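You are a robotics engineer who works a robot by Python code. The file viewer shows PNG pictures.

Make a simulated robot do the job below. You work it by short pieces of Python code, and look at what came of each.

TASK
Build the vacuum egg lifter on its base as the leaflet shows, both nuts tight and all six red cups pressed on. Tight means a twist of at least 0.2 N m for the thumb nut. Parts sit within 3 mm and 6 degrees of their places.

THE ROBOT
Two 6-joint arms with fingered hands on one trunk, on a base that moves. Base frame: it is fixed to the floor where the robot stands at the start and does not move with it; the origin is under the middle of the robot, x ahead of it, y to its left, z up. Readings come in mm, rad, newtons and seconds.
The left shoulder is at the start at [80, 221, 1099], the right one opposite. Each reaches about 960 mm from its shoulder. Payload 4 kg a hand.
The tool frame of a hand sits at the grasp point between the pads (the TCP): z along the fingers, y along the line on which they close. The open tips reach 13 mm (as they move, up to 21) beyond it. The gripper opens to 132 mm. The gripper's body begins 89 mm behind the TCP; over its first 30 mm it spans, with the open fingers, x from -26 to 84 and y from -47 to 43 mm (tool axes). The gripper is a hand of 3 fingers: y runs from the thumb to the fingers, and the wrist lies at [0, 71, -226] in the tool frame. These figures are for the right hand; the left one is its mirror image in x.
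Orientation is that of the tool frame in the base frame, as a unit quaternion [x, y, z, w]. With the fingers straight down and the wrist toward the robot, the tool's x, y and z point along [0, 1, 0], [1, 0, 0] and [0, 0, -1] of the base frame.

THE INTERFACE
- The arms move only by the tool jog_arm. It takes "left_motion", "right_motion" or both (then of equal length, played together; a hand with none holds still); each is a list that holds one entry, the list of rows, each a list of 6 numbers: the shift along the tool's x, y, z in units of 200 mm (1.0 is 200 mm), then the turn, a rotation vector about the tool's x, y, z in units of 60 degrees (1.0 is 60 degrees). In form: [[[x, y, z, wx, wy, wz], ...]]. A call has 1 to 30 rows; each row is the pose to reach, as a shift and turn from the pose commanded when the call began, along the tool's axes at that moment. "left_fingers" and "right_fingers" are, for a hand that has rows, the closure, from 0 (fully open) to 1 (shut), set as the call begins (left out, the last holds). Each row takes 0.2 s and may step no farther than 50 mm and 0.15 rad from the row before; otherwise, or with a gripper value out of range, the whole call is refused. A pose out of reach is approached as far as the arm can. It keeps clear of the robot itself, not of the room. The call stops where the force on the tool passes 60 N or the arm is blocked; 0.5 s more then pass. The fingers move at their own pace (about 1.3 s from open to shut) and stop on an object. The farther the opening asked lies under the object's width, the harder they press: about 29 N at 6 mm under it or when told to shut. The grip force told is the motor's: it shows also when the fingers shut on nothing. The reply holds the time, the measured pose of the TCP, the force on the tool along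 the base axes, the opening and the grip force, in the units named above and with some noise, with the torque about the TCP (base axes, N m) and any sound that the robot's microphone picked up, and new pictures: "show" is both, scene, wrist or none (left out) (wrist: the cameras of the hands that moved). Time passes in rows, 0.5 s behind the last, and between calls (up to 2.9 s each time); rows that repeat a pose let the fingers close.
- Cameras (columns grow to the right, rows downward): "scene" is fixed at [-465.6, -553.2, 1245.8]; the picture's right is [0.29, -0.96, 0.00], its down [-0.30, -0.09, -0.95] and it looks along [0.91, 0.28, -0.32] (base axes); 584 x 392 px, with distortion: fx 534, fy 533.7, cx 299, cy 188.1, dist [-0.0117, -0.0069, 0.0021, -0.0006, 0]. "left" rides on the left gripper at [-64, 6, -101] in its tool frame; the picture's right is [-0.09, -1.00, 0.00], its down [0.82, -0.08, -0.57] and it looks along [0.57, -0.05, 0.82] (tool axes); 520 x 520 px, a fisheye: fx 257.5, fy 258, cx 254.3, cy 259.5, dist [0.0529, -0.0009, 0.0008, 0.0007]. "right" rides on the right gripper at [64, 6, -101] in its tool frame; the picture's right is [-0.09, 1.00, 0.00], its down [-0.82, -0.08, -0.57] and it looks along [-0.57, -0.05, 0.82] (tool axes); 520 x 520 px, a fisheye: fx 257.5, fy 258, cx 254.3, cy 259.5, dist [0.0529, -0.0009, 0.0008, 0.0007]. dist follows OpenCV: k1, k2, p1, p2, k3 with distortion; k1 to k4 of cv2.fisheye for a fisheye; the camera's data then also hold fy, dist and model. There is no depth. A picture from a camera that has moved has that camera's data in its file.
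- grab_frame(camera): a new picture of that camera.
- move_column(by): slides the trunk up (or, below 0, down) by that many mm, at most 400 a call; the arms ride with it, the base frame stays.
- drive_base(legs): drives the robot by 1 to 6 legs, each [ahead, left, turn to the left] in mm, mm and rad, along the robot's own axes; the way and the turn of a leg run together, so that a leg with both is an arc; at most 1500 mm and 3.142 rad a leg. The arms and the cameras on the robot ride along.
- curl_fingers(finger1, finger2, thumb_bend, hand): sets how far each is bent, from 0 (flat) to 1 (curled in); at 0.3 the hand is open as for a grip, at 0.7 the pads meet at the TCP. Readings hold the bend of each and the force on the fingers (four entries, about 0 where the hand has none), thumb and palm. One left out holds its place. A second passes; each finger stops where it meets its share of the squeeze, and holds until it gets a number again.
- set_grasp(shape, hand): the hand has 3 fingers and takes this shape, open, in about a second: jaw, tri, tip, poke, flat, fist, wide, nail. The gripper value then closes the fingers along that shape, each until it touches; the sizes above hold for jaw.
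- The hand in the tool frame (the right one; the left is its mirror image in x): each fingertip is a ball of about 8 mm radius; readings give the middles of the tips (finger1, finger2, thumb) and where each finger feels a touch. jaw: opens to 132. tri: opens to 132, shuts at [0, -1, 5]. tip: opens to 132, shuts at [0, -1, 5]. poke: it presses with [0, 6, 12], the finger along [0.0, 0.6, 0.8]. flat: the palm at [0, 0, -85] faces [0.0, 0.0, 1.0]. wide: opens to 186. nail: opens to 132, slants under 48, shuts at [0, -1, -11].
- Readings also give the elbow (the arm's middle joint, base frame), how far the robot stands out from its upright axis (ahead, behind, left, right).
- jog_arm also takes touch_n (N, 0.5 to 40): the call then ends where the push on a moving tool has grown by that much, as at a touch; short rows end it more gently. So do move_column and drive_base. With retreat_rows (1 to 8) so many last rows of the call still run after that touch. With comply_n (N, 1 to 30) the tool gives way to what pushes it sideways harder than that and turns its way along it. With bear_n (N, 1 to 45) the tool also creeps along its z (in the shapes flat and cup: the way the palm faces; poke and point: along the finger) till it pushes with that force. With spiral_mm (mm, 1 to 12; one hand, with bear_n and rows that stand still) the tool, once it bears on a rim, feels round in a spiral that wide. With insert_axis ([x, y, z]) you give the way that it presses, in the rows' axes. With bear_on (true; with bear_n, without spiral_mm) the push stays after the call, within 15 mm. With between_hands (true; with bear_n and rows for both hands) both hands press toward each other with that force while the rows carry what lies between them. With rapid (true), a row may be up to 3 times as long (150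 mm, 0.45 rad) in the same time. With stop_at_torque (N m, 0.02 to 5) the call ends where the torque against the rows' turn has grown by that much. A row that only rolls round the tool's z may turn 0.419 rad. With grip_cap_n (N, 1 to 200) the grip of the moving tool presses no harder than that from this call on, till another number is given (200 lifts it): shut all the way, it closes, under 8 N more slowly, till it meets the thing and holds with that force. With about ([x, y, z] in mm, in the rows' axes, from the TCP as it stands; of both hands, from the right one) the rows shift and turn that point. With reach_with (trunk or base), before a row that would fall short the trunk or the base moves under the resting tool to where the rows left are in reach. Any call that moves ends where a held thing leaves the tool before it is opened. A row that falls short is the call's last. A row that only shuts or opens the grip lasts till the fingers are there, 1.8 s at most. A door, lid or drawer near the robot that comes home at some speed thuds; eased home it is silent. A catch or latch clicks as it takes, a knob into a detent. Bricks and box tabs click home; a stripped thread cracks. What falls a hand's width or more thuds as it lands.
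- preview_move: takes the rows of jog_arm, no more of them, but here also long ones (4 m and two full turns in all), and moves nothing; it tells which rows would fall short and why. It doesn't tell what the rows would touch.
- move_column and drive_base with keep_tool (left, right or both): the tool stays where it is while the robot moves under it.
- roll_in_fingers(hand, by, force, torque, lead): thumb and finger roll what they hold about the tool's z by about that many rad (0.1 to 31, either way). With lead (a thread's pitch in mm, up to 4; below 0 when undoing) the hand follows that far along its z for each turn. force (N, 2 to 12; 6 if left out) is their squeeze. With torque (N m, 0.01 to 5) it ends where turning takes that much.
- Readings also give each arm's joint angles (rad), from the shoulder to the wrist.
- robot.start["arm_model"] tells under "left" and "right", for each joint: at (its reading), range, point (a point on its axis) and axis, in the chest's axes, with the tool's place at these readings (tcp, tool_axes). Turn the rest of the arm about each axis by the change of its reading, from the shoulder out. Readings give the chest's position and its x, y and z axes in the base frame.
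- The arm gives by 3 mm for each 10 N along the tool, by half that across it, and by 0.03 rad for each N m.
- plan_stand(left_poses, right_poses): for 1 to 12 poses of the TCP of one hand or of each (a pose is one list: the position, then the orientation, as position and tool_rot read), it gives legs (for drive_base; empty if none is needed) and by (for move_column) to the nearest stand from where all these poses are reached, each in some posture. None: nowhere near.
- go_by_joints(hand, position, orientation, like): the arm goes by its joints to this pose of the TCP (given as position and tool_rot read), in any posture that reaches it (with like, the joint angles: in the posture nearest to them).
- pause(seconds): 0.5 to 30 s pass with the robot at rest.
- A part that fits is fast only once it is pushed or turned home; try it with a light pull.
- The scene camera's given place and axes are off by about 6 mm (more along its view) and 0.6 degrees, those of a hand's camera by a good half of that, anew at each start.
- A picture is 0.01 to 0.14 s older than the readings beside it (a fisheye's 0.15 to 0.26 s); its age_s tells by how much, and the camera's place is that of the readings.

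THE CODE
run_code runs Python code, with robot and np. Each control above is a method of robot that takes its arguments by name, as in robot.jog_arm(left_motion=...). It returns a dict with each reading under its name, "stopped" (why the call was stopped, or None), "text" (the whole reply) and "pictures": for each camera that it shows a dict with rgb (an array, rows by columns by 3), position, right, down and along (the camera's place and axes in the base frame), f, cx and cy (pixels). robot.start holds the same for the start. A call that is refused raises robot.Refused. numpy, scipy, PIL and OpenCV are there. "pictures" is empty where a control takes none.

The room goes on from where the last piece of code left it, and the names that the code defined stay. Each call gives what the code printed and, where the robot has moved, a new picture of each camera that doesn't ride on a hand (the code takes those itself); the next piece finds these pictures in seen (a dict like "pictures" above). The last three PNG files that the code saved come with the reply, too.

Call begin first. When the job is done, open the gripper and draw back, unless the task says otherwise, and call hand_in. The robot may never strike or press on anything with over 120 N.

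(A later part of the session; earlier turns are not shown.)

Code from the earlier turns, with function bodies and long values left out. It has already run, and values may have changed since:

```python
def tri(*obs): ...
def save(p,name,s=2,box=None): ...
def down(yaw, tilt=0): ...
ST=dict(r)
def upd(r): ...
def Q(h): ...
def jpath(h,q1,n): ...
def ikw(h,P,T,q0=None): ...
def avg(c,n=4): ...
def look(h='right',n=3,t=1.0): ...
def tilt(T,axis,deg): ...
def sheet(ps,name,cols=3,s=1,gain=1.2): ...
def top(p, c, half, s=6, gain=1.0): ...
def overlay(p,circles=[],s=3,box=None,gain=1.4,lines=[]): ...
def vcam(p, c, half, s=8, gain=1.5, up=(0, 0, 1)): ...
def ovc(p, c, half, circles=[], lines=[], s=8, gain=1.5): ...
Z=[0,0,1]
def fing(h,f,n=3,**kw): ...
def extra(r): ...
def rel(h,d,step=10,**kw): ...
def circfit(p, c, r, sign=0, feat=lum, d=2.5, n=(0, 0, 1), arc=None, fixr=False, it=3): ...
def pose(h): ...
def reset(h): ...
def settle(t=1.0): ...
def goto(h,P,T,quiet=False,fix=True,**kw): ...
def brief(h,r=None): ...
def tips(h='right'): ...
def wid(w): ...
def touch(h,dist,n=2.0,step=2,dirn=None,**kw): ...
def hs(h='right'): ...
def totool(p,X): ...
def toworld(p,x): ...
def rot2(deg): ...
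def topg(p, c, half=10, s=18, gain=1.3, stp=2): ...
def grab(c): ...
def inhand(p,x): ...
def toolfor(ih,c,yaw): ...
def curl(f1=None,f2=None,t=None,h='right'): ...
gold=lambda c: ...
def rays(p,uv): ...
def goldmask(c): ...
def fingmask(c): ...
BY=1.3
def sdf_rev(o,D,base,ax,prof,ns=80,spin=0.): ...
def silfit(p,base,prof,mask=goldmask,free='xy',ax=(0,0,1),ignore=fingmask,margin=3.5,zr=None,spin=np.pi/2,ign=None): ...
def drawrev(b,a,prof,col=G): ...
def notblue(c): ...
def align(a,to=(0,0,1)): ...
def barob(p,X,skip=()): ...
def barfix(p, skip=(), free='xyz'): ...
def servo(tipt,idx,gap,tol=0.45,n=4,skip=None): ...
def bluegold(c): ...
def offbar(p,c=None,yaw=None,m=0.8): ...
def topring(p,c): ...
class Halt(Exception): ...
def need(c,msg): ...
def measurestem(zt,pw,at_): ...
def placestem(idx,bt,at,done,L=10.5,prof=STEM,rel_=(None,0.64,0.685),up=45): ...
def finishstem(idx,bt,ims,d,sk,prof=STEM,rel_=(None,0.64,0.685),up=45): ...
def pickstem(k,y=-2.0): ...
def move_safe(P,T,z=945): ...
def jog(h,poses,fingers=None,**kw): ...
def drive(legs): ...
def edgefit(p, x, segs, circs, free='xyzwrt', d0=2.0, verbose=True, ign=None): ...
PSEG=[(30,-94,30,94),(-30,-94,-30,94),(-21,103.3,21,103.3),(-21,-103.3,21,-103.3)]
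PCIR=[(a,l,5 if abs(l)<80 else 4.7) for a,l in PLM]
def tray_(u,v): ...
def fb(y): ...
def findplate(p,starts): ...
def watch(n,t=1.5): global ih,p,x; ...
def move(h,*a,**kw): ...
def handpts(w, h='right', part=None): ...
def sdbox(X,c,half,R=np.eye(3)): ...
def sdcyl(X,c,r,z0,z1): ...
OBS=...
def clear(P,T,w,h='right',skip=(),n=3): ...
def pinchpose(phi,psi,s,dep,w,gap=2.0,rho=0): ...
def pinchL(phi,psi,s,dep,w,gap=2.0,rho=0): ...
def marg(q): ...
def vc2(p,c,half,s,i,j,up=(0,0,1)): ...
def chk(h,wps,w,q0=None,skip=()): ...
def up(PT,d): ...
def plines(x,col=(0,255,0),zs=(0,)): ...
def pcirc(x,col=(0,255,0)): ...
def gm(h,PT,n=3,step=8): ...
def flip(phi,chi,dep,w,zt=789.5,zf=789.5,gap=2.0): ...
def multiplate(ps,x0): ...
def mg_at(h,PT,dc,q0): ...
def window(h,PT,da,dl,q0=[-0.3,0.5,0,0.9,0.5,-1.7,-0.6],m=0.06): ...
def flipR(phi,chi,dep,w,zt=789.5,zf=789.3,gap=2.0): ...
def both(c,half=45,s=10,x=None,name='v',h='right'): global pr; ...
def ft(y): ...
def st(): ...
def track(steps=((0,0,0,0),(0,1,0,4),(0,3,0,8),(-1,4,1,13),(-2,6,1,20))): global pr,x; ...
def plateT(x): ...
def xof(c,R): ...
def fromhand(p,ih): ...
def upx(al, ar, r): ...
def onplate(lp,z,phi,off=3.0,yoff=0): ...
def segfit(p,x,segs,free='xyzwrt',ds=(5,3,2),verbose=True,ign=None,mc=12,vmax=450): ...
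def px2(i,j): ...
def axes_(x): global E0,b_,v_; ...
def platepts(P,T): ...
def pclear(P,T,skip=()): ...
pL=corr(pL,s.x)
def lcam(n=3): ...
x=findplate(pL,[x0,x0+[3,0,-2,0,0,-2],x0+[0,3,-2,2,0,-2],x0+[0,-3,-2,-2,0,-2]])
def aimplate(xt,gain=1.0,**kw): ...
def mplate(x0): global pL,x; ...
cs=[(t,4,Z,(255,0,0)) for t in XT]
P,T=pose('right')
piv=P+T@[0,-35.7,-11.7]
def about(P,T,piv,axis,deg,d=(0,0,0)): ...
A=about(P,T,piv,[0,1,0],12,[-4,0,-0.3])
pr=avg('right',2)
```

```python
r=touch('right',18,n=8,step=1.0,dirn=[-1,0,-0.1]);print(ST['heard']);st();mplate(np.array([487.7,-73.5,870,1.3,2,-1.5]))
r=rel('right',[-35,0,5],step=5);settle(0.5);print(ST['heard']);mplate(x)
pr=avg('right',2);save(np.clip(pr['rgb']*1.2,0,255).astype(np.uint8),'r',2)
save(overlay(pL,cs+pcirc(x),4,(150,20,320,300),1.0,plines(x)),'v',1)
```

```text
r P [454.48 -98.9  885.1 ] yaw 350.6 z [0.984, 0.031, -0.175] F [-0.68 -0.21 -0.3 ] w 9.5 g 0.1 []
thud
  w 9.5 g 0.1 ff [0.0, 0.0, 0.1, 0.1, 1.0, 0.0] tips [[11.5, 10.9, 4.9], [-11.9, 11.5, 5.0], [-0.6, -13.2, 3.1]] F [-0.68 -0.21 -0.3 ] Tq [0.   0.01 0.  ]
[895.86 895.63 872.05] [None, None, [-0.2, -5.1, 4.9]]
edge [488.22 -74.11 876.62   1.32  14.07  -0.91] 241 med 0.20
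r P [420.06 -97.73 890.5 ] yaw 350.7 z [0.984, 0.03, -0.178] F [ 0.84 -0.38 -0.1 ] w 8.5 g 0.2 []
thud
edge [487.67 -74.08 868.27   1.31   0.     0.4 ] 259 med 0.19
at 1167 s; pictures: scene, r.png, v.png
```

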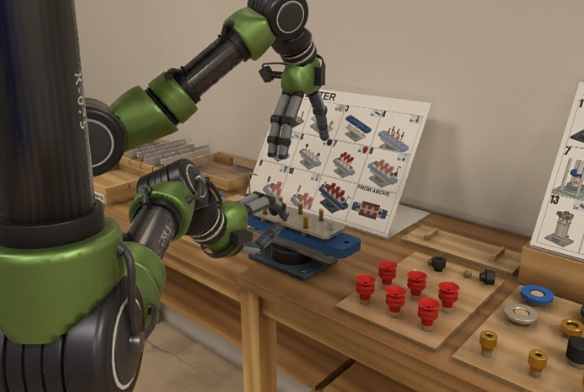

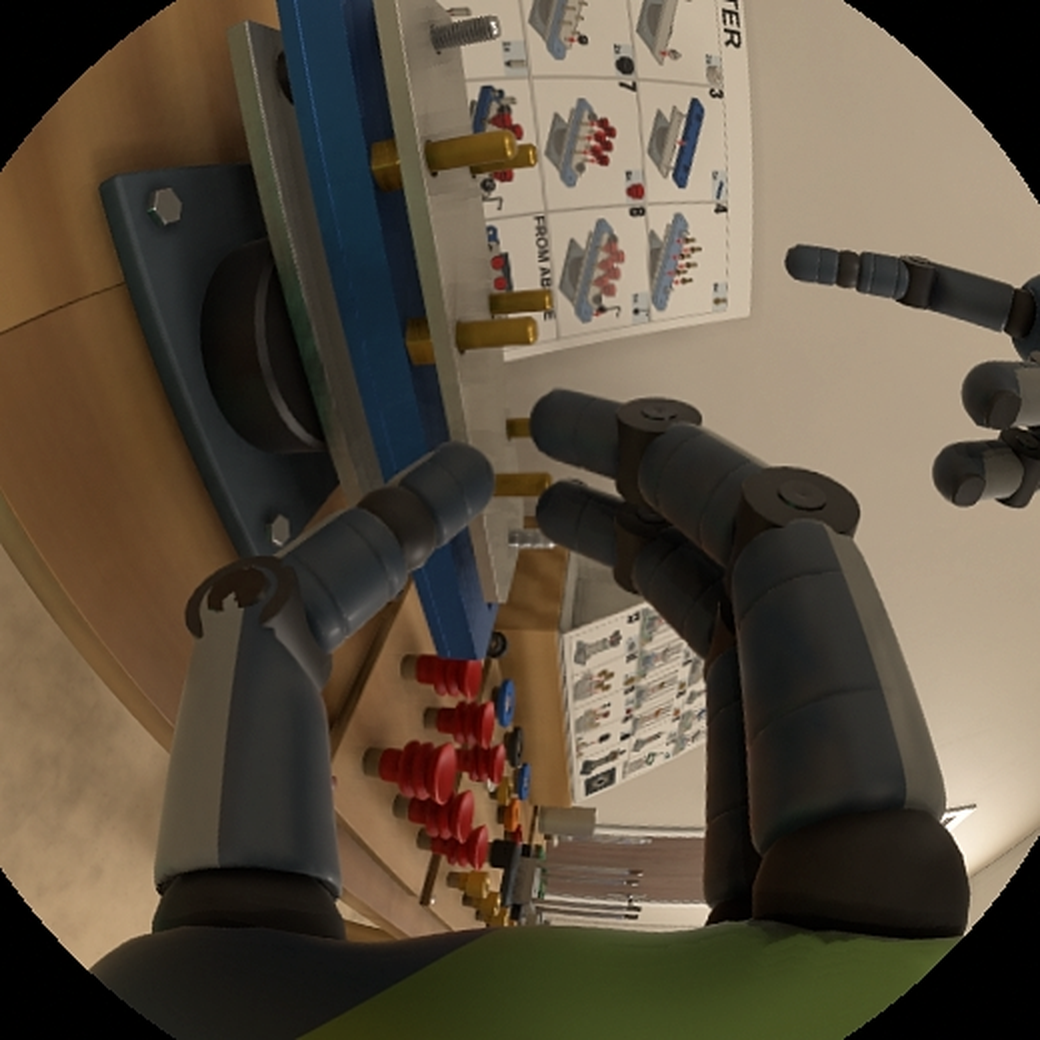

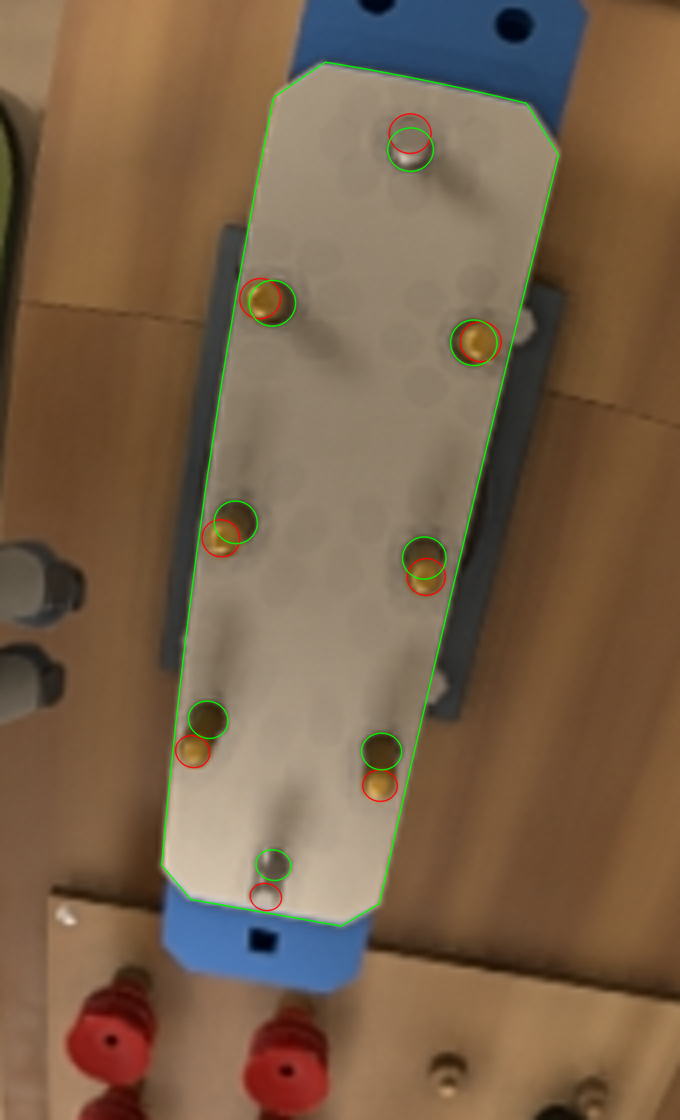

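```python
print(r.get('heard'),r['text'][-300:])
OBS['plate']=lambda X:sdbox(X,[487.6,-73.8,864.4],[30,103.3,3],rot2(BY))
move('left',[508,-60,1090],down(195))
ps=jpath('left',[1.1,0.45,0,2.0,1.05,-1.69,-2.6],22);print(min(clear(P,T,130,'left',n=1)[0] for P,T in ps));r=jog('left',ps);brief('left',r)
P,T=pose('right');move('right',[410,-98,1010],T)
qv,e=ikw('right',[450,-200,1020],down(170),[-0.3,0.4,0,2.0,-0.3,-1.7,-2.8]);print(qv,e)
ps=jpath('right',qv,36);print(min(clear(P,T,10,n=1)[0] for P,T in ps))
r=jog('right',ps[:18]);need(not r['stopped'],r['stopped']);r=jog('right',ps[18:]);brief('right',r)
fing('right',0,n=2);drive([[150,-110,0]]);brief('right');print(Q('right'))
```

```text
None  z of: [1.396, -3.84]
trunk travel left (down, up): [-626.0, 214.0]
robot x, y, heading: [-127.3, -37.2, -0.437]
stands out: [696.0, 290.0, 316.0, 323.0]
chest position: [-128.0, -38.8, 1374.3]
chest axes: [[0.9055, -0.4243, -0.0019], [0.4243, 0.9055, 0.0004], [0.0016, -0.0012, 1.0]]
stops so far: 1
l P [ 508.51  -60.02 1091.  ] yaw 194.9 z [0.001, 0.002, -1.0] F [ 0.14  0.18 -0.9 ] w 131.7 g 0.2 []
(182.5, 'f1', 'stem3')
l P [ 355.25  423.63 1172.5 ] yaw 217.7 z [0.517, -0.676, -0.526] F [-0.35  0.28 -0.2 ] w 131.7 g 0.1 []
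r P [ 411.36  -98.48 1009.3 ] yaw 350.6 z [0.984, 0.031, -0.175] F [0.32 0.26 0.3 ] w 8.5 g 0.2 []
[-0.29  0.32  0.    2.04 -0.3  -1.71 -2.81] 1.526262237881751e-05
(93.2, 't', 'stem4')
r P [ 451.99 -198.15 1018.5 ] yaw 169.9 z [-0.003, -0.0, -1.0] F [ 0.18  0.08 -0.1 ] w 8.5 g 0.1 []
[] [-45.0, -205.1, -0.441] [  50.26 -203.86 1374.  ]
r P [ 600.55 -314.9  1017.4 ] yaw 169.6 z [0.001, -0.006, -1.0] F [-0.27 -0.13  0.  ] w 131.7 g 0.2 
[-0.3   0.31  0.    2.04 -0.3  -1.71 -2.81]
at 1189 s; pictures: scene
```

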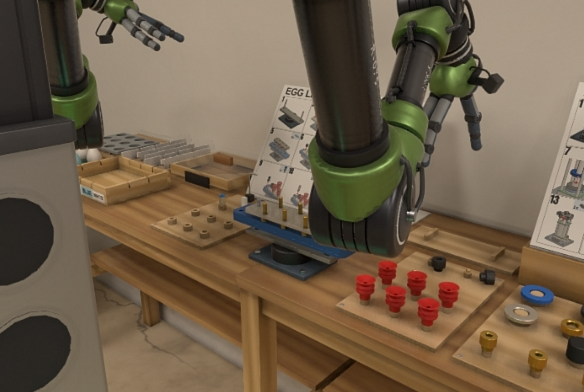

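```python
move('right',[615,-300,890],down(170));pa=look()
move('right',[600,-345,880],down(150));pb=look()
sheet([pa,pb],'v',2,1.8,1.3)
sheet([vcam(p,c,30,9,1.8) for c in ([624,-305,800],[640,-395,798]) for p in (pa,pb)],'z',4,0.9,1)
```

```text
r P [ 615.05 -300.09  890.9 ] yaw 170.0 z [0.003, -0.002, -1.0] F [ 0.34  0.93 -0.1 ] w 131.7 g 0.0 []
r P [ 598.82 -345.28  880.7 ] yaw 150.0 z [0.0, 0.003, -1.0] F [0.02 0.67 0.  ] w 131.7 g 0.0 []
at 1194 s; pictures: scene, v.png, z.png
```

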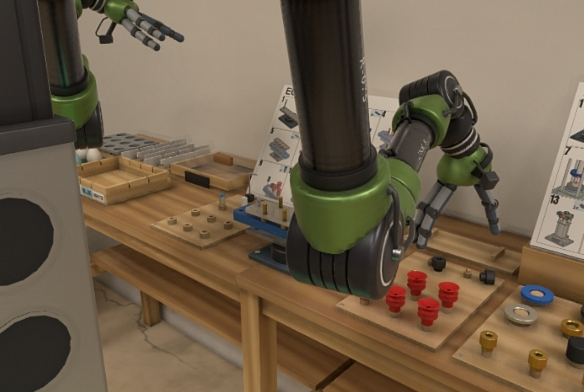

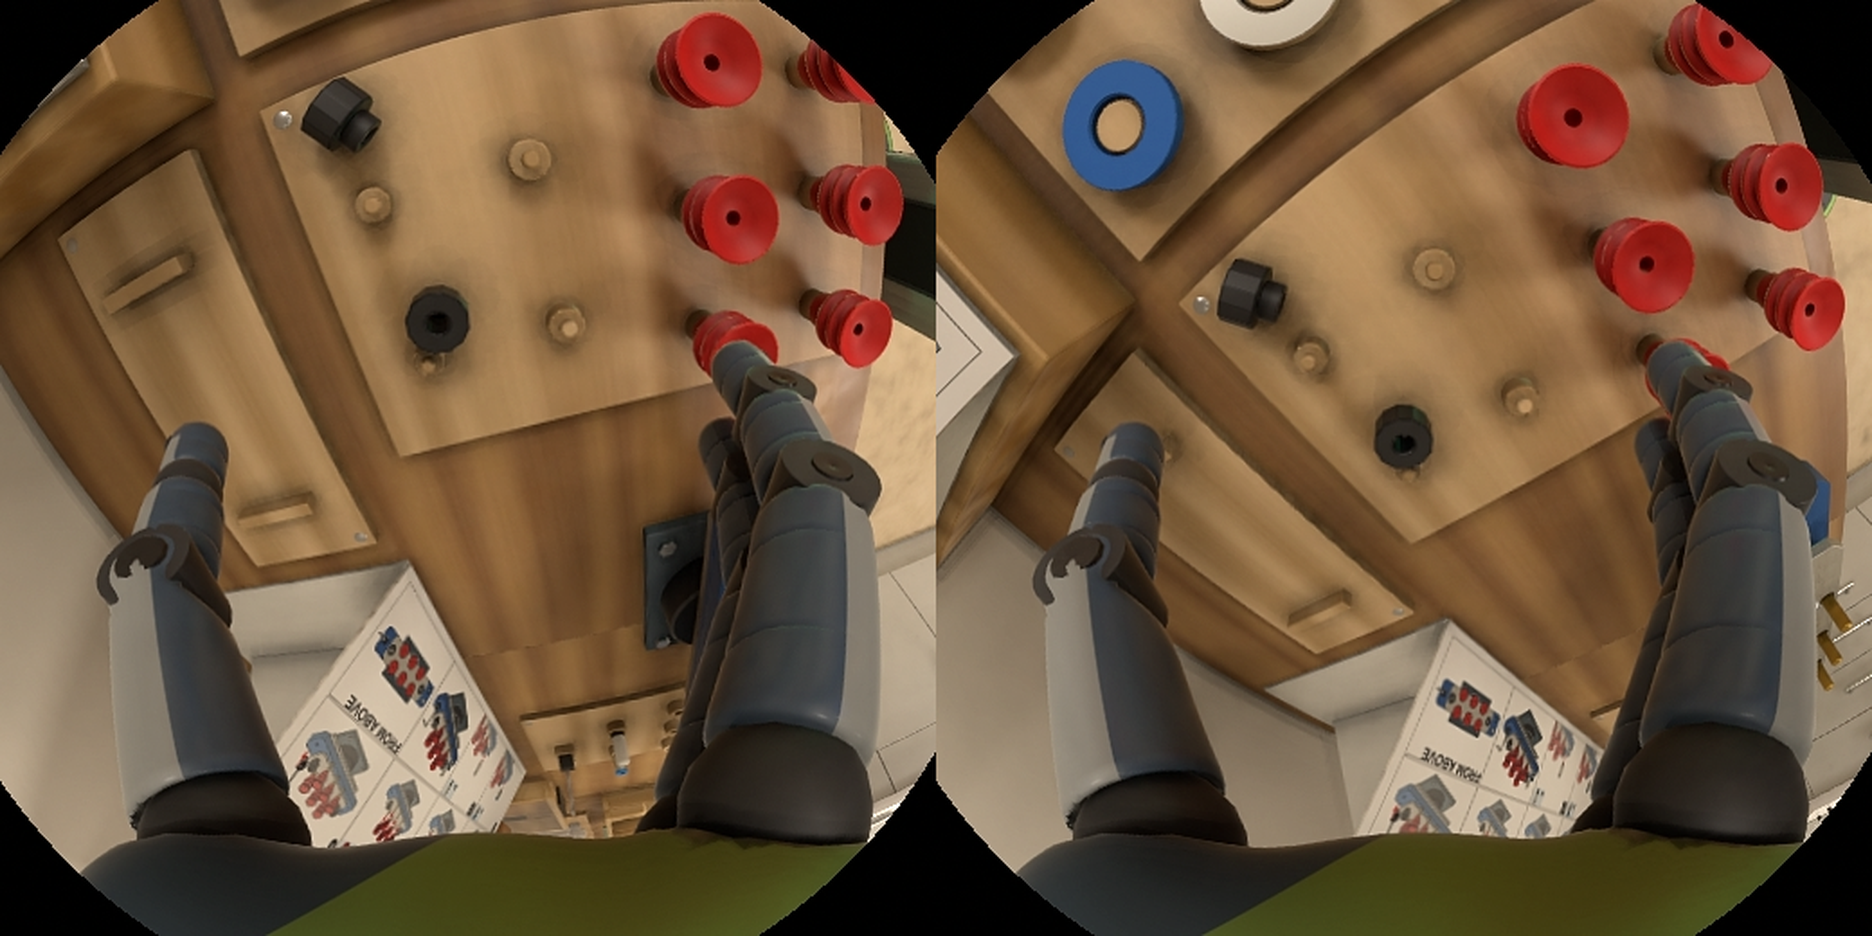

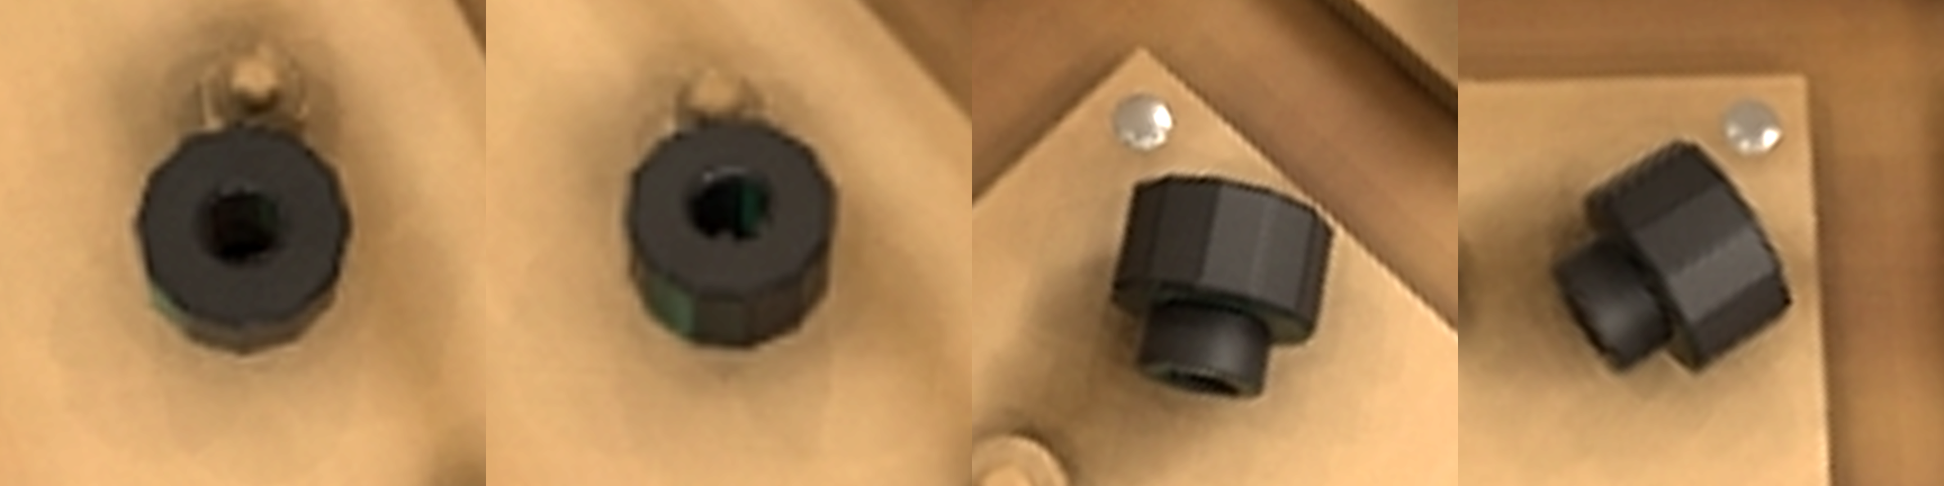

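```python
def vz(p,c,k,i,j): return vc2(p,c,30,9,i/0.9-540*k,j/0.9)
c1=[624,-305,800];c2=[640,-395,798]
N1=tri(vz(pa,c1,0,244,225),vz(pb,c1,1,732,207));print(N1)
print('peg',tri(vz(pa,c1,0,255,73),vz(pb,c1,1,714,90)))
def w2(p,i,j): return (p,(i-(936 if p is pb else 0))/1.8-0.22,j/1.8-0.22)
for nm,a_,b_2 in (('pin',(533,158),(1435,270)),('pin',(570,328),(1525,405)),('pin',(370,205),(1308,358))): print(nm,tri(w2(pa,*a_),w2(pb,*b_2)))
sheet([top(p,[605,-340,800],70,6,1.5) for p in (pa,pb)],'t',2,1,1)
```

```text
(array([ 623.92, -305.65,  809.25]), [0.1, 0.1])
peg (array([ 633.97, -285.65,  802.3 ]), [0.0, 0.0])
pin (array([ 573.41, -357.5 ,  802.85]), [0.3, 0.3])
pin (array([ 571.99, -288.23,  802.62]), [0.0, 0.0])
pin (array([ 636.74, -356.09,  795.73]), [0.0, 0.0])
at 1194 s; pictures: t.png
```

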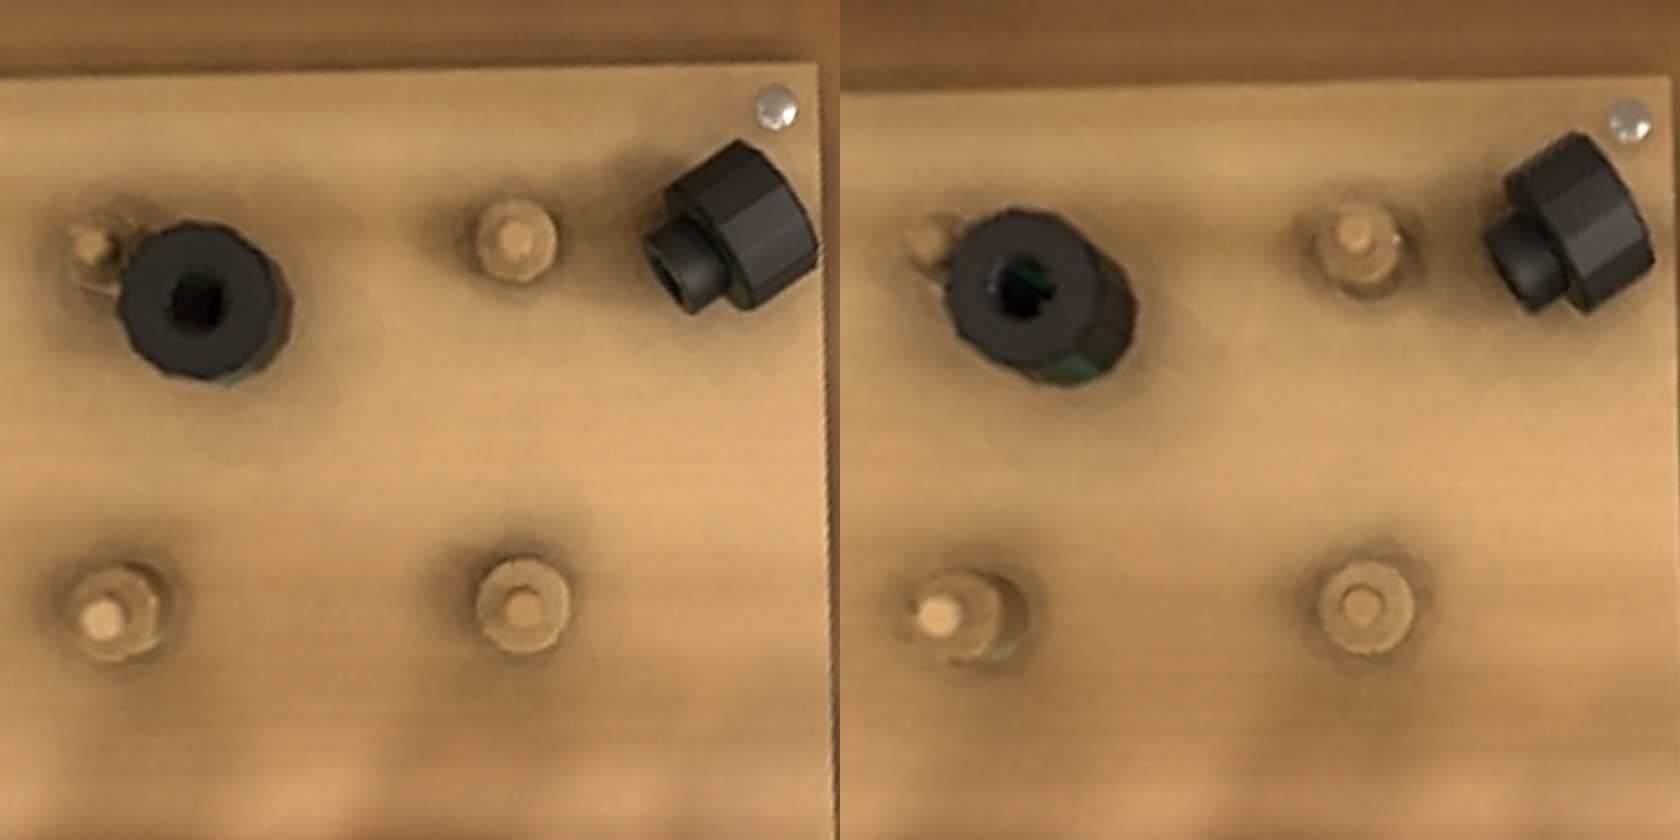

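```python
for i,c in enumerate([(572,-288),(573.4,-357.5),(634,-285.7),(635,-356)]): OBS['peg%d'%i]=lambda X,c=c:np.minimum(sdcyl(X,c,8,786,798),sdcyl(X,c,3.5,786,803))
r=upd(robot.set_grasp(shape='tip',hand='right'));fing('right',wid(42),n=3,grip_cap_n=8);hs()
N=np.array([623.9,-305.6,809.7]);Tn=down(153)
def gp(N,T,dz=-2.0,yo=1.6): return N+[0,0,dz]-T[:,1]*yo
print(clear(gp(N,Tn),Tn,42,skip=('nut1',),n=4))
goto('right',gp(N,Tn)+[0,0,24],Tn);p=look()
c,rr,e=circfit(p,N,12.8,sign=1,arc=(0,100),d=2.5);print(c,rr,e);c2_,r2,e=circfit(p,c,4.5,sign=1,d=1.5);print(c2_,r2,e)
sheet([ovc(p,N,35,[(c,rr,Z,(0,255,0)),(c2_,r2,Z,(0,255,0))]+[(t,8.3,None,(255,255,0)) for t in tips()],s=12,gain=2.0)],'v',1,1,1)
```

```text
w 41.7 g 0.0 ff [0.0, 0.0, 0.0, 0.0, 0.0, 0.1] tips [[11.9, 29.5, 4.6], [-12.5, 28.8, 5.3], [0.2, -30.1, 4.4]] F [-0.27  0.1  -1.  ] Tq [ 0.02 -0.01 -0.01]
[(5.7, 'f1', 'rtray'), (5.7, 'f2', 'rtray'), (5.7, 't', 'rtray'), (7.9, 'f1', 'peg0')]
r P [ 624.82 -307.56  833.1 ] yaw 152.9 z [-0.001, 0.001, -1.0] F [-0.57  0.28  0.8 ] w 41.7 g 0.0 
[ 623.38 -305.59  809.7 ] 12.5 0.13
[ 623.6 -305.5  809.7] 4.27 0.21
at 1202 s; pictures: scene, v.png
```

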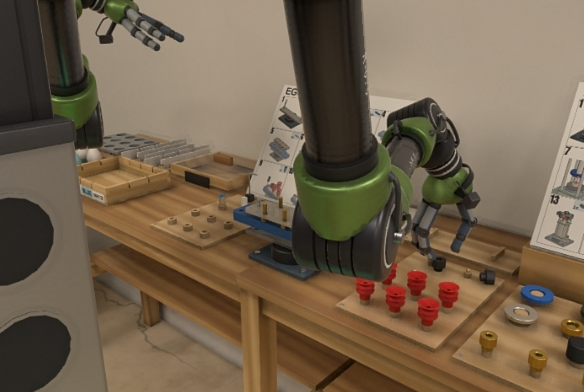

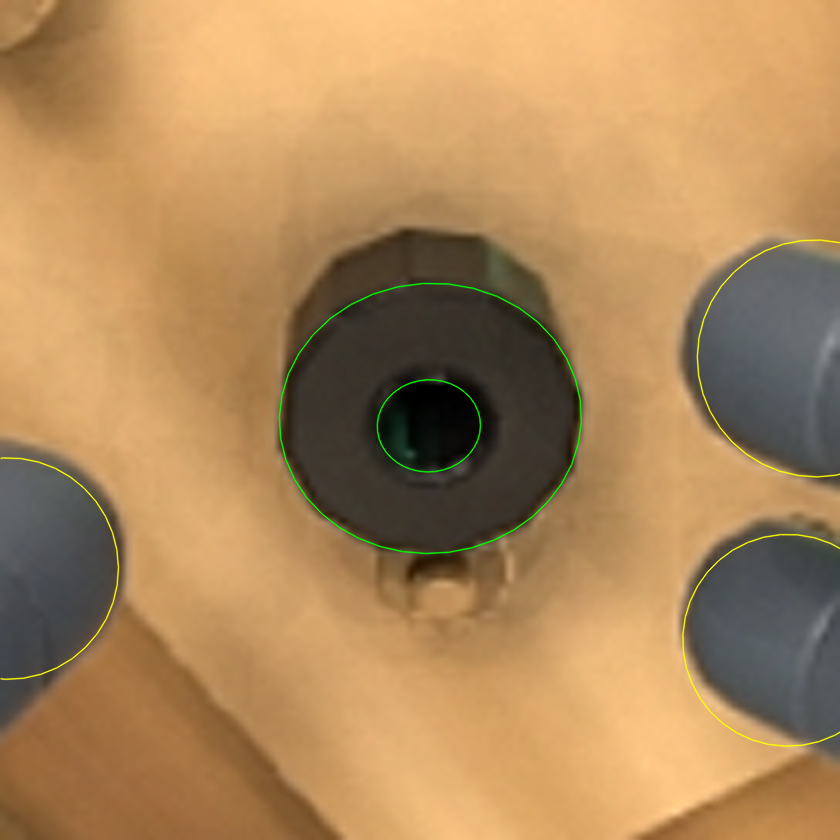

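```python
N=np.array([623.5,-305.55,809.7])
gm('right',(gp(N,Tn),Tn),n=3,step=5)
p=avg('right',2);c,rr,e=circfit(p,N,12.5,sign=1,arc=(0,50),d=2.0,fixr=True);d=totool(p,c);print(c,d)
if abs(d[0])>0.7 or abs(d[1]-1.6)>0.9: rel('right',Tn@[d[0],d[1]-1.6,0],quiet=True);settle(0.6)
fing('right',1.0,n=5,grip_cap_n=5);hs();fing('right',1.0,n=3,grip_cap_n=10);hs()
rel('right',[0,0,25],step=6);p=look();hs();print(ST['right_mean force'])
g=toworld(p,[0,1.6,-2.0]);c,rr,e=circfit(p,g,12.5,sign=1,arc=(0,45),d=2.0,fixr=True);c2_,r2,e2=circfit(p,g,4.4,sign=1,d=1.8);print(totool(p,c),e,totool(p,c2_),r2,e2)
sheet([ovc(p,g,30,[(c,rr,Z,(0,255,0)),(c2_,r2,Z,(0,255,0)),(c-[0,0,14],12.7,Z,(255,0,0))],s=14,gain=2.0)],'v',1,1,1)
```

```text
r P [ 624.61 -305.45  807.1 ] yaw 152.9 z [0.0, 0.003, -1.0] F [ 0.25 -0.54 -0.5 ] w 41.7 g 0.1 
[ 623.27 -306.4   809.7 ] [ 1.18  0.   -2.53]
  w 18.3 g 3.8 ff [1.2, 2.2, 0.0, 0.0, 3.2, 0.0] tips [[12.6, 17.2, 5.5], [-11.8, 17.5, 4.8], [-0.3, -17.7, 4.7]] F [-0.43  0.68  0.1 ] Tq [-0.03 -0.01 -0.01]
  w 17.6 g 10.3 ff [3.5, 5.6, 0.0, 0.0, 9.1, 0.0] tips [[12.3, 15.9, 4.6], [-11.8, 17.5, 4.8], [0.2, -15.9, 2.9]] F [0.4  0.08 0.1 ] Tq [-0.01 -0.04  0.03]
r P [ 629.06 -306.24  832.  ] yaw 152.9 z [0.0, 0.003, -1.0] F [-1.01  0.74  0.  ] w 17.2 g 10.1 []
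  w 17.2 g 10.2 ff [4.0, 5.6, 0.1, 0.0, 9.4, 0.0] tips [[12.3, 15.9, 4.6], [-11.8, 17.5, 4.8], [0.2, -15.9, 2.9]] F [ 0.54  0.03 -0.4 ] Tq [-0.   -0.01  0.02]
[-0.02, 0.13, -0.07]
[-1.4   1.61 -2.  ] 0.1 [-1.15  1.1  -2.  ] 4.67 0.21
at 1211 s; pictures: scene, v.png
```

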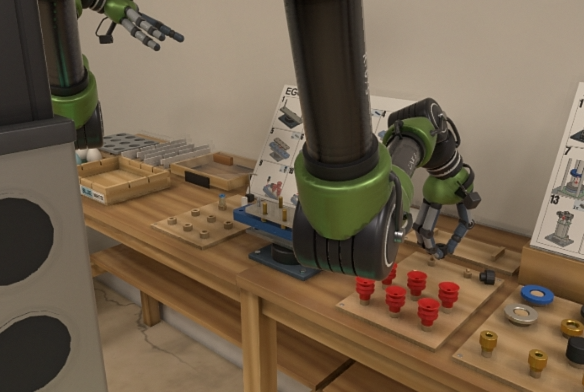

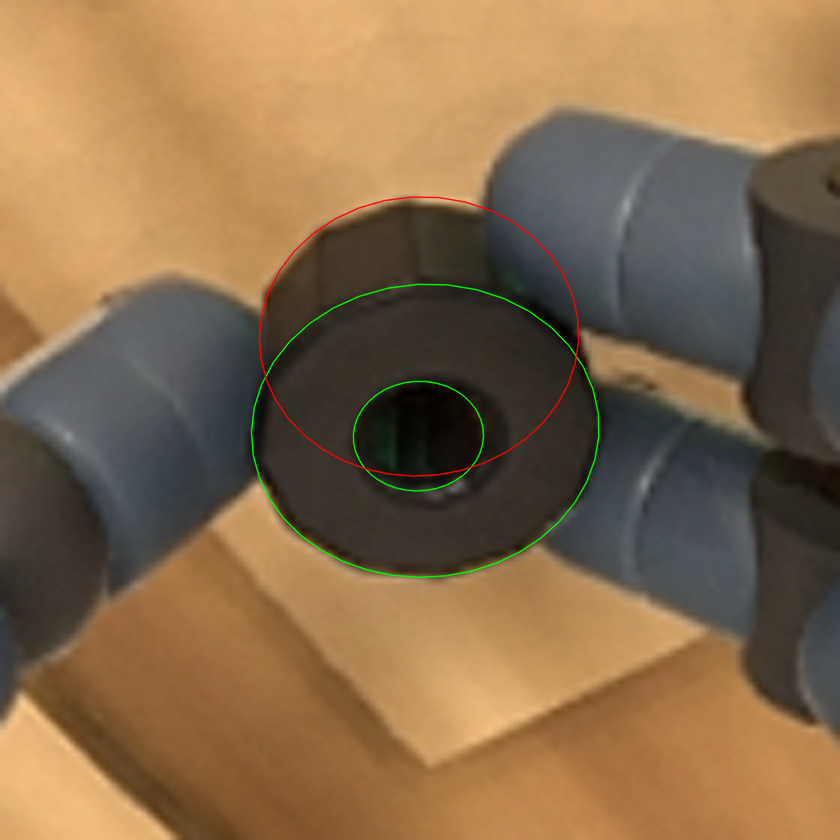

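```python
NT=np.array([-1.0,1.7,21.5])   # nut's bottom centre in the tool frame
S0=np.array([485.5,14.5,885.]);S1=np.array([489.7,-161.5,885.]);XPL=np.array([487.6,-73.8,867.4,1.3,0,0])
Ts=down(182)
move('right',[600,-300,960],Tn,quiet=True);move('right',S0+[0,0,55]-Ts@NT,Ts);goto('right',S0+[0,0,28]-Ts@NT,Ts);print(Q('right'))
p=look();xp=edgefit(p,XPL,PSEG,PCIR,free='xyzw',d0=3);xb=barfix(p,skip=range(6))
c,rr,e=circfit(p,S0+(xp[:3]-XPL[:3]),3.6,d=1.5);print(c,rr,e)
a=ovc(p,S0,22,[(c,rr,Z,(0,255,0)),(c-[0,0,17.6],4,Z,(255,0,0))]+pcirc(xp),s=20,gain=1.2);b=overlay(p,pcirc(xp),880/520,None,1.2,plines(xp));sheet([a,b[:880,:880]],'v',2,1,1)
```

```text
r P [486.41  15.52 960.6 ] yaw 181.7 z [0.007, 0.0, -1.0] F [0.19 0.53 0.4 ] w 17.9 g 7.6 []
r P [486.1   15.49 933.7 ] yaw 182.3 z [0.002, -0.001, -1.0] F [-0.97  0.65  0.1 ] w 17.9 g 6.8 
[-0.99  0.44  0.    1.56 -0.55 -1.55 -2.31]
edge [487.8  -74.18 867.71   1.16   0.     0.  ] 159 med 0.15
fit [486.58 -75.5  853.4    1.3    0.     0.  ] [4] rms 0.00
[485.76  14.39 885.31] 2.92 0.06
at 1219 s; pictures: scene, v.png
```

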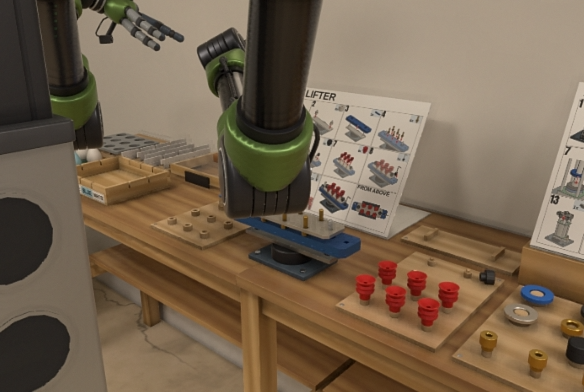

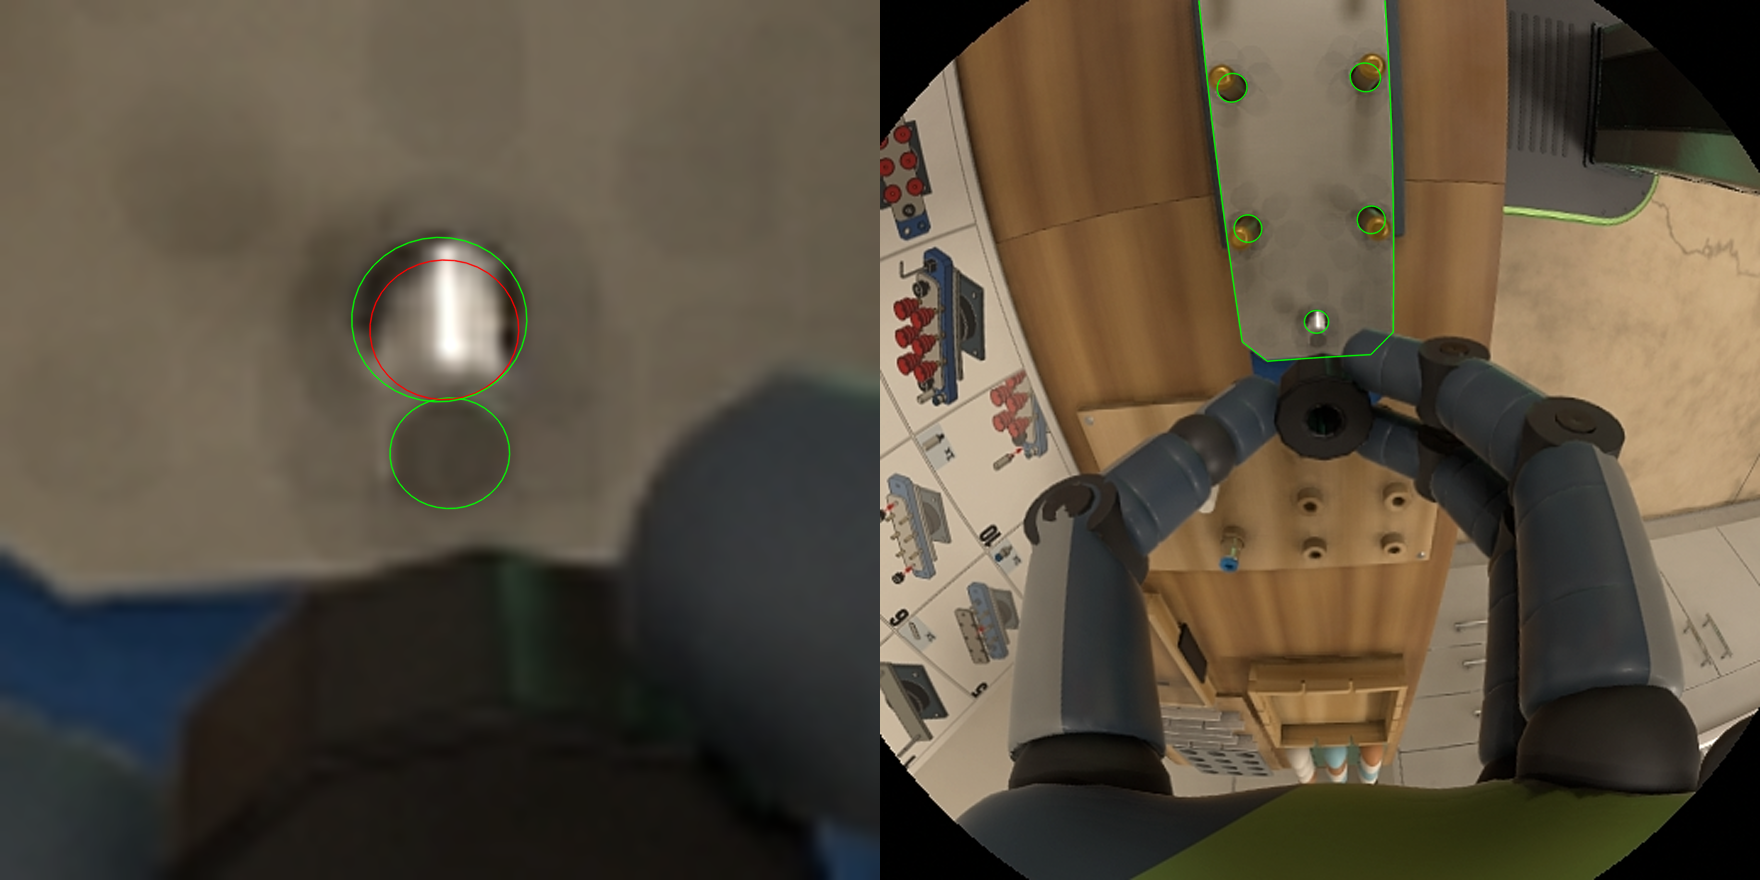

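```python
def nutin(p,z=-2.6,show=False):
    g=toworld(p,[-1.0,1.7,z]);n=-p['pose'][1][:,2]
    c,rr,e=circfit(p,g,12.5,sign=1,arc=(0,45),d=2.0,fixr=True,n=n);c2,r2,e2=circfit(p,g,4.6,sign=1,d=1.8,n=n);print('  nut',totool(p,c),e,totool(p,c2),r2,e2);return c,c2
def pservo(tipt,off,loc,tol=0.4,n=4):
    # bring tool point tipt to plate point loc (plate frame) + off
    for k in range(n):
        p=look(t=0.8,n=2);xp=edgefit(p,XPL,PSEG,PCIR,free='xyzw',d0=3,verbose=False);H=xp[:3]+plateT(xp)@loc;d=H+off-toworld(p,tipt);print('  plate',xp[:4],'need',d)
        if np.linalg.norm(d[:2])<tol and abs(d[2])<1.5: break
        if k<n-1: rel('right',d*0.85,quiet=True)
    return p,H
LOC0=plateT(xp).T@(c-xp[:3]);print(LOC0);nutin(p)
move('right',S0+[0,0,4]-Ts@NT,Ts,step=8,quiet=True)
p,H=pservo(NT,[0,0,3],LOC0);cc=nutin(p);hs()
r=touch('right',10,n=3,step=0.6);settle(0.8);hs();p=avg('right',2);print(toworld(p,NT),H);cc=nutin(p)
a=ovc(p,H+[0,0,10],35,[(cc[0],12.5,Z,(0,255,0))],s=12,gain=1.6);save(a,'v',1)
```

```text
[-0.23 88.59 17.6 ]
  nut [-0.65  1.06 -2.6 ] 0.08 [-0.65  1.02 -2.6 ] 4.33 0.08
  plate [488.55 -73.67 867.86   1.33] need [ 1.87  0.72 -0.13]
  plate [488.07 -73.71 868.08   1.31] need [-0.43 -0.37  0.86]
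  plate [488.87 -73.8  867.88   1.28] need [ 0.13 -0.02 -0.28]
  nut [-0.56  1.12 -2.6 ] 0.11 [-0.06  1.8  -2.6 ] 4.93 0.2
  w 17.1 g 6.8 ff [4.3, 4.9, 0.1, 0.1, 6.3, 0.0] tips [[11.7, 14.7, 6.0], [-12.3, 16.7, 4.8], [-0.6, -16.6, 4.2]] F [-0.25 -0.89  0.1 ] Tq [0.   0.02 0.  ]
r P [488.41  11.71 900.4 ] yaw 181.9 z [0.003, -0.002, -1.0] F [ 0.59  0.16 -0.8 ] w 17.1 g 6.9 []
  w 17.1 g 7.0 ff [4.0, 5.4, 0.0, 0.1, 6.2, 0.1] tips [[11.7, 14.7, 6.0], [-12.3, 16.7, 4.8], [-0.6, -16.6, 4.2]] F [ 0.27  0.13 -0.6 ] Tq [ 0.01 -0.    0.  ]
[485.95  13.21 878.88] [486.66  14.76 885.48]
  nut [-0.75  1.25 -2.6 ] 0.11 [-0.52  1.08 -2.6 ] 4.28 0.12
at 1229 s; pictures: scene, v.png
```

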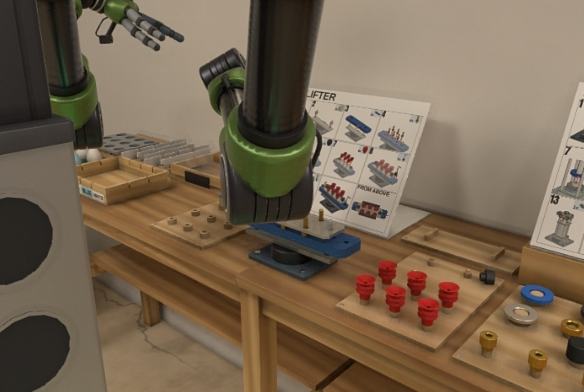

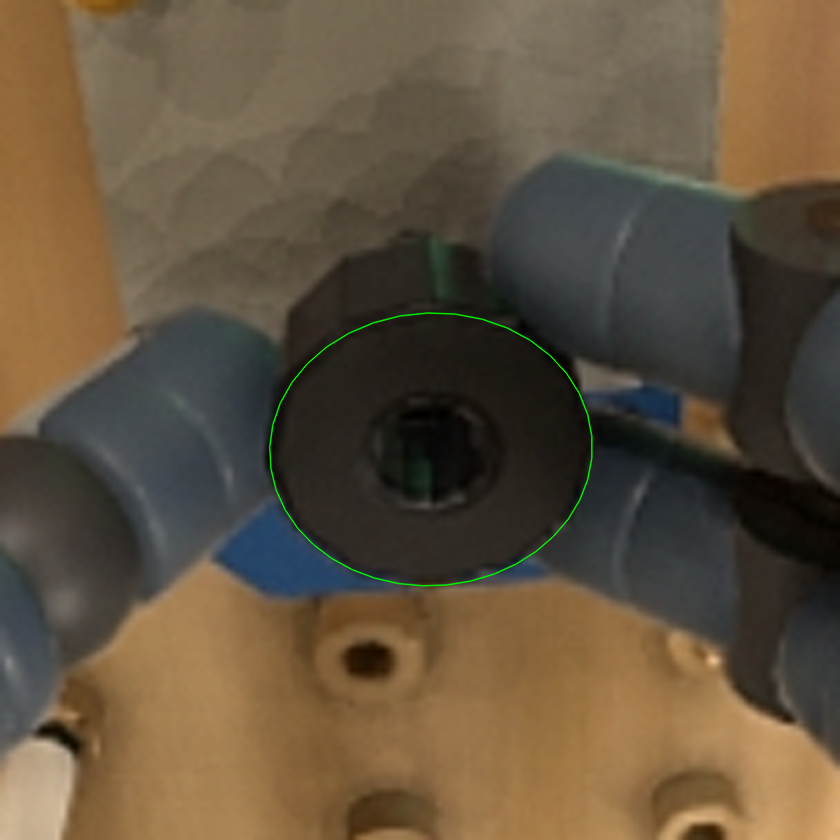

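```python
r=touch('right',13,n=2.5,step=0.6);settle(0.8);hs();p=avg('right',2);print(toworld(p,NT),H,r.get('heard'));cc=nutin(p)
a=ovc(p,H+[0,0,10],35,[(cc[0],12.5,Z,(0,255,0))],s=12,gain=1.6);save(a,'v',1)
```

```text
r P [486.52  14.36 891.6 ] yaw 181.9 z [0.002, -0.001, -1.0] F [-0.33  1.17 -1.3 ] w 16.6 g 8.0 ["stopped in row 14 (right hand): the force on the tool changed by as much as was asked; the commanded pose now lies on the row's line, as far along as the tool got"]
  w 17.2 g 10.5 ff [5.1, 7.5, 0.0, 0.0, 7.9, 0.1] tips [[12.0, 15.7, 4.2], [-12.3, 16.7, 4.8], [-0.1, -16.7, 3.2]] F [-1.75  1.39 -0.6 ] Tq [-0.02  0.08 -0.02]
[484.62  14.67 869.9 ] [486.66  14.76 885.48] None
  nut [-0.52  1.74 -2.6 ] 0.11 [-0.41  2.54 -2.6 ] 4.86 0.23
at 1233 s; pictures: scene, v.png
```

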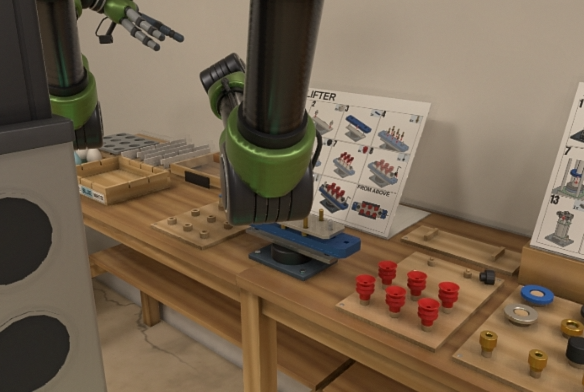

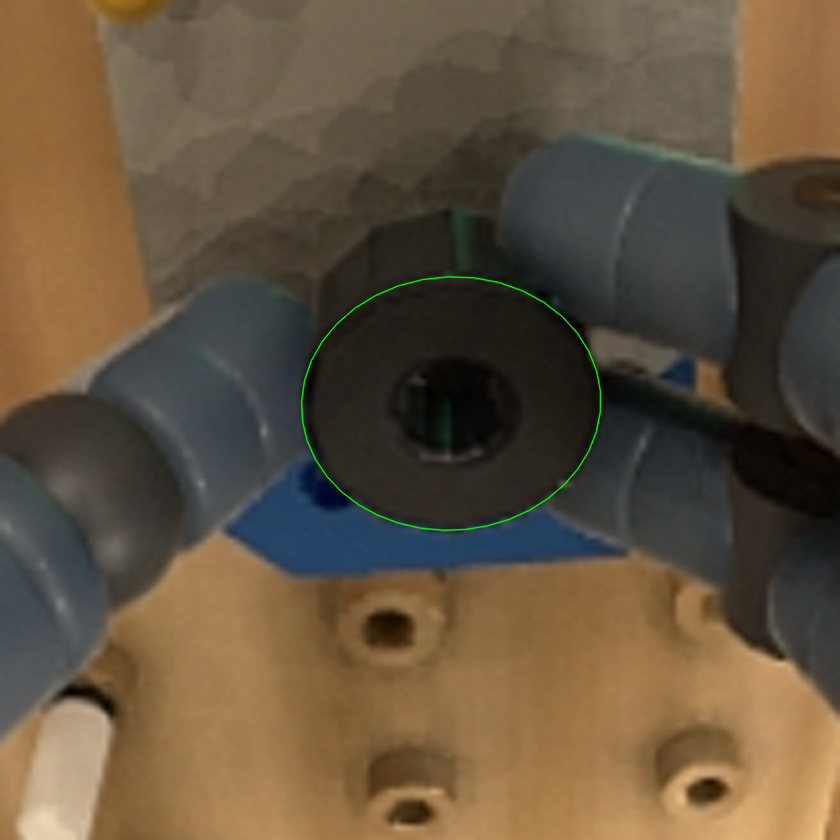

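```python
r=touch('right',2.4,n=2.5,step=0.4);settle(0.6);hs();print(toworld(avg('right',1),NT))
r=upd(robot.roll_in_fingers(hand='right',by=12.6,force=8,torque=0.3,lead=1.25));reset('right');print(r['text'][:900]);print(extra(r))
p=look();hs();brief('right');a=ovc(p,H+[0,0,5],35,[],s=12,gain=1.6);save(a,'v',1)
```

```text
r P [486.25  14.45 891.2 ] yaw 181.9 z [0.002, -0.001, -1.0] F [-1.29  0.17  0.4 ] w 17.5 g 10.3 ["stopped in row 6 (right hand): the force on the tool changed by as much as was asked; the commanded pose now lies on the row's line, as far along as the tool got"]
  w 17.7 g 9.4 ff [3.5, 5.9, 0.0, 0.0, 5.9, 0.0] tips [[11.7, 16.5, 5.6], [-12.3, 16.7, 4.8], [-0.2, -15.8, 4.5]] F [-0.83  2.48 -0.5 ] Tq [0. 0. 0.]
[484.74  15.09 870.06]
clock: 1301.4
left_position: [588.5, 64.3, 1172.0]
left_tool_rot: [0.683, -0.545, 0.376, 0.308]
left_wrist_force: [0.4, 0.3, 0.0]
left_mean force: [0.05, -0.03, 0.01]
left_torque: [0.01, 0.04, 0.02]
left_width: 131.7
left_gripper_force: 0.0
left_shape: jaw
left_bend: [0.3, 0.3, 0.29]
left_finger forces: [0.0, 0.0, 0.1, 0.0, 0.0, 0.1]
left_fingertips: [[-10.9, 73.4, 4.7], [11.2, 73.9, 5.6], [-0.6, -75.0, 4.5]]
left_joint angles: [1.101, 0.457, 0.0, 1.993, 1.054, -1.695, -2.597]
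left_elbow: [282.7, 82.5, 1053.9]
right_position: [445.9, -191.9, 890.7]
right_tool_rot: [-0.235, 0.972, -0.003, 0.001]
right_wrist_force: [0.2, -0.2, 0.3]
right_mean force: [-0.3, -0.51, -0.14]
right_torque: [-0.02, -0.02, -0.01]
right_width: 26.1
right_gripper_force: 0.0
right_shape: tip
right_bend: [0.62, 0.62, 0.62]
right_finger forces: [0.1, 0.0, 0.1, 0.0, 0.1, 0.1]
right_fingertips: [[11.9, 20.8, 4.8], [-11.6
['fingers rolled: 6.981', 'strokes: 9']
  w 26.1 g 0.0 ff [0.0, 0.1, 0.0, 0.0, 0.0, 0.0] tips [[11.9, 20.8, 4.8], [-11.6, 21.3, 5.8], [-0.8, -23.2, 4.1]] F [-0.46  1.    0.2 ] Tq [ 0.    0.   -0.02]
r P [485.22  14.53 890.7 ] yaw 142.2 z [0.005, -0.003, -1.0] F [-0.46  1.    0.2 ] w 26.1 g 0.0
at 1302 s; pictures: scene, v.png
```

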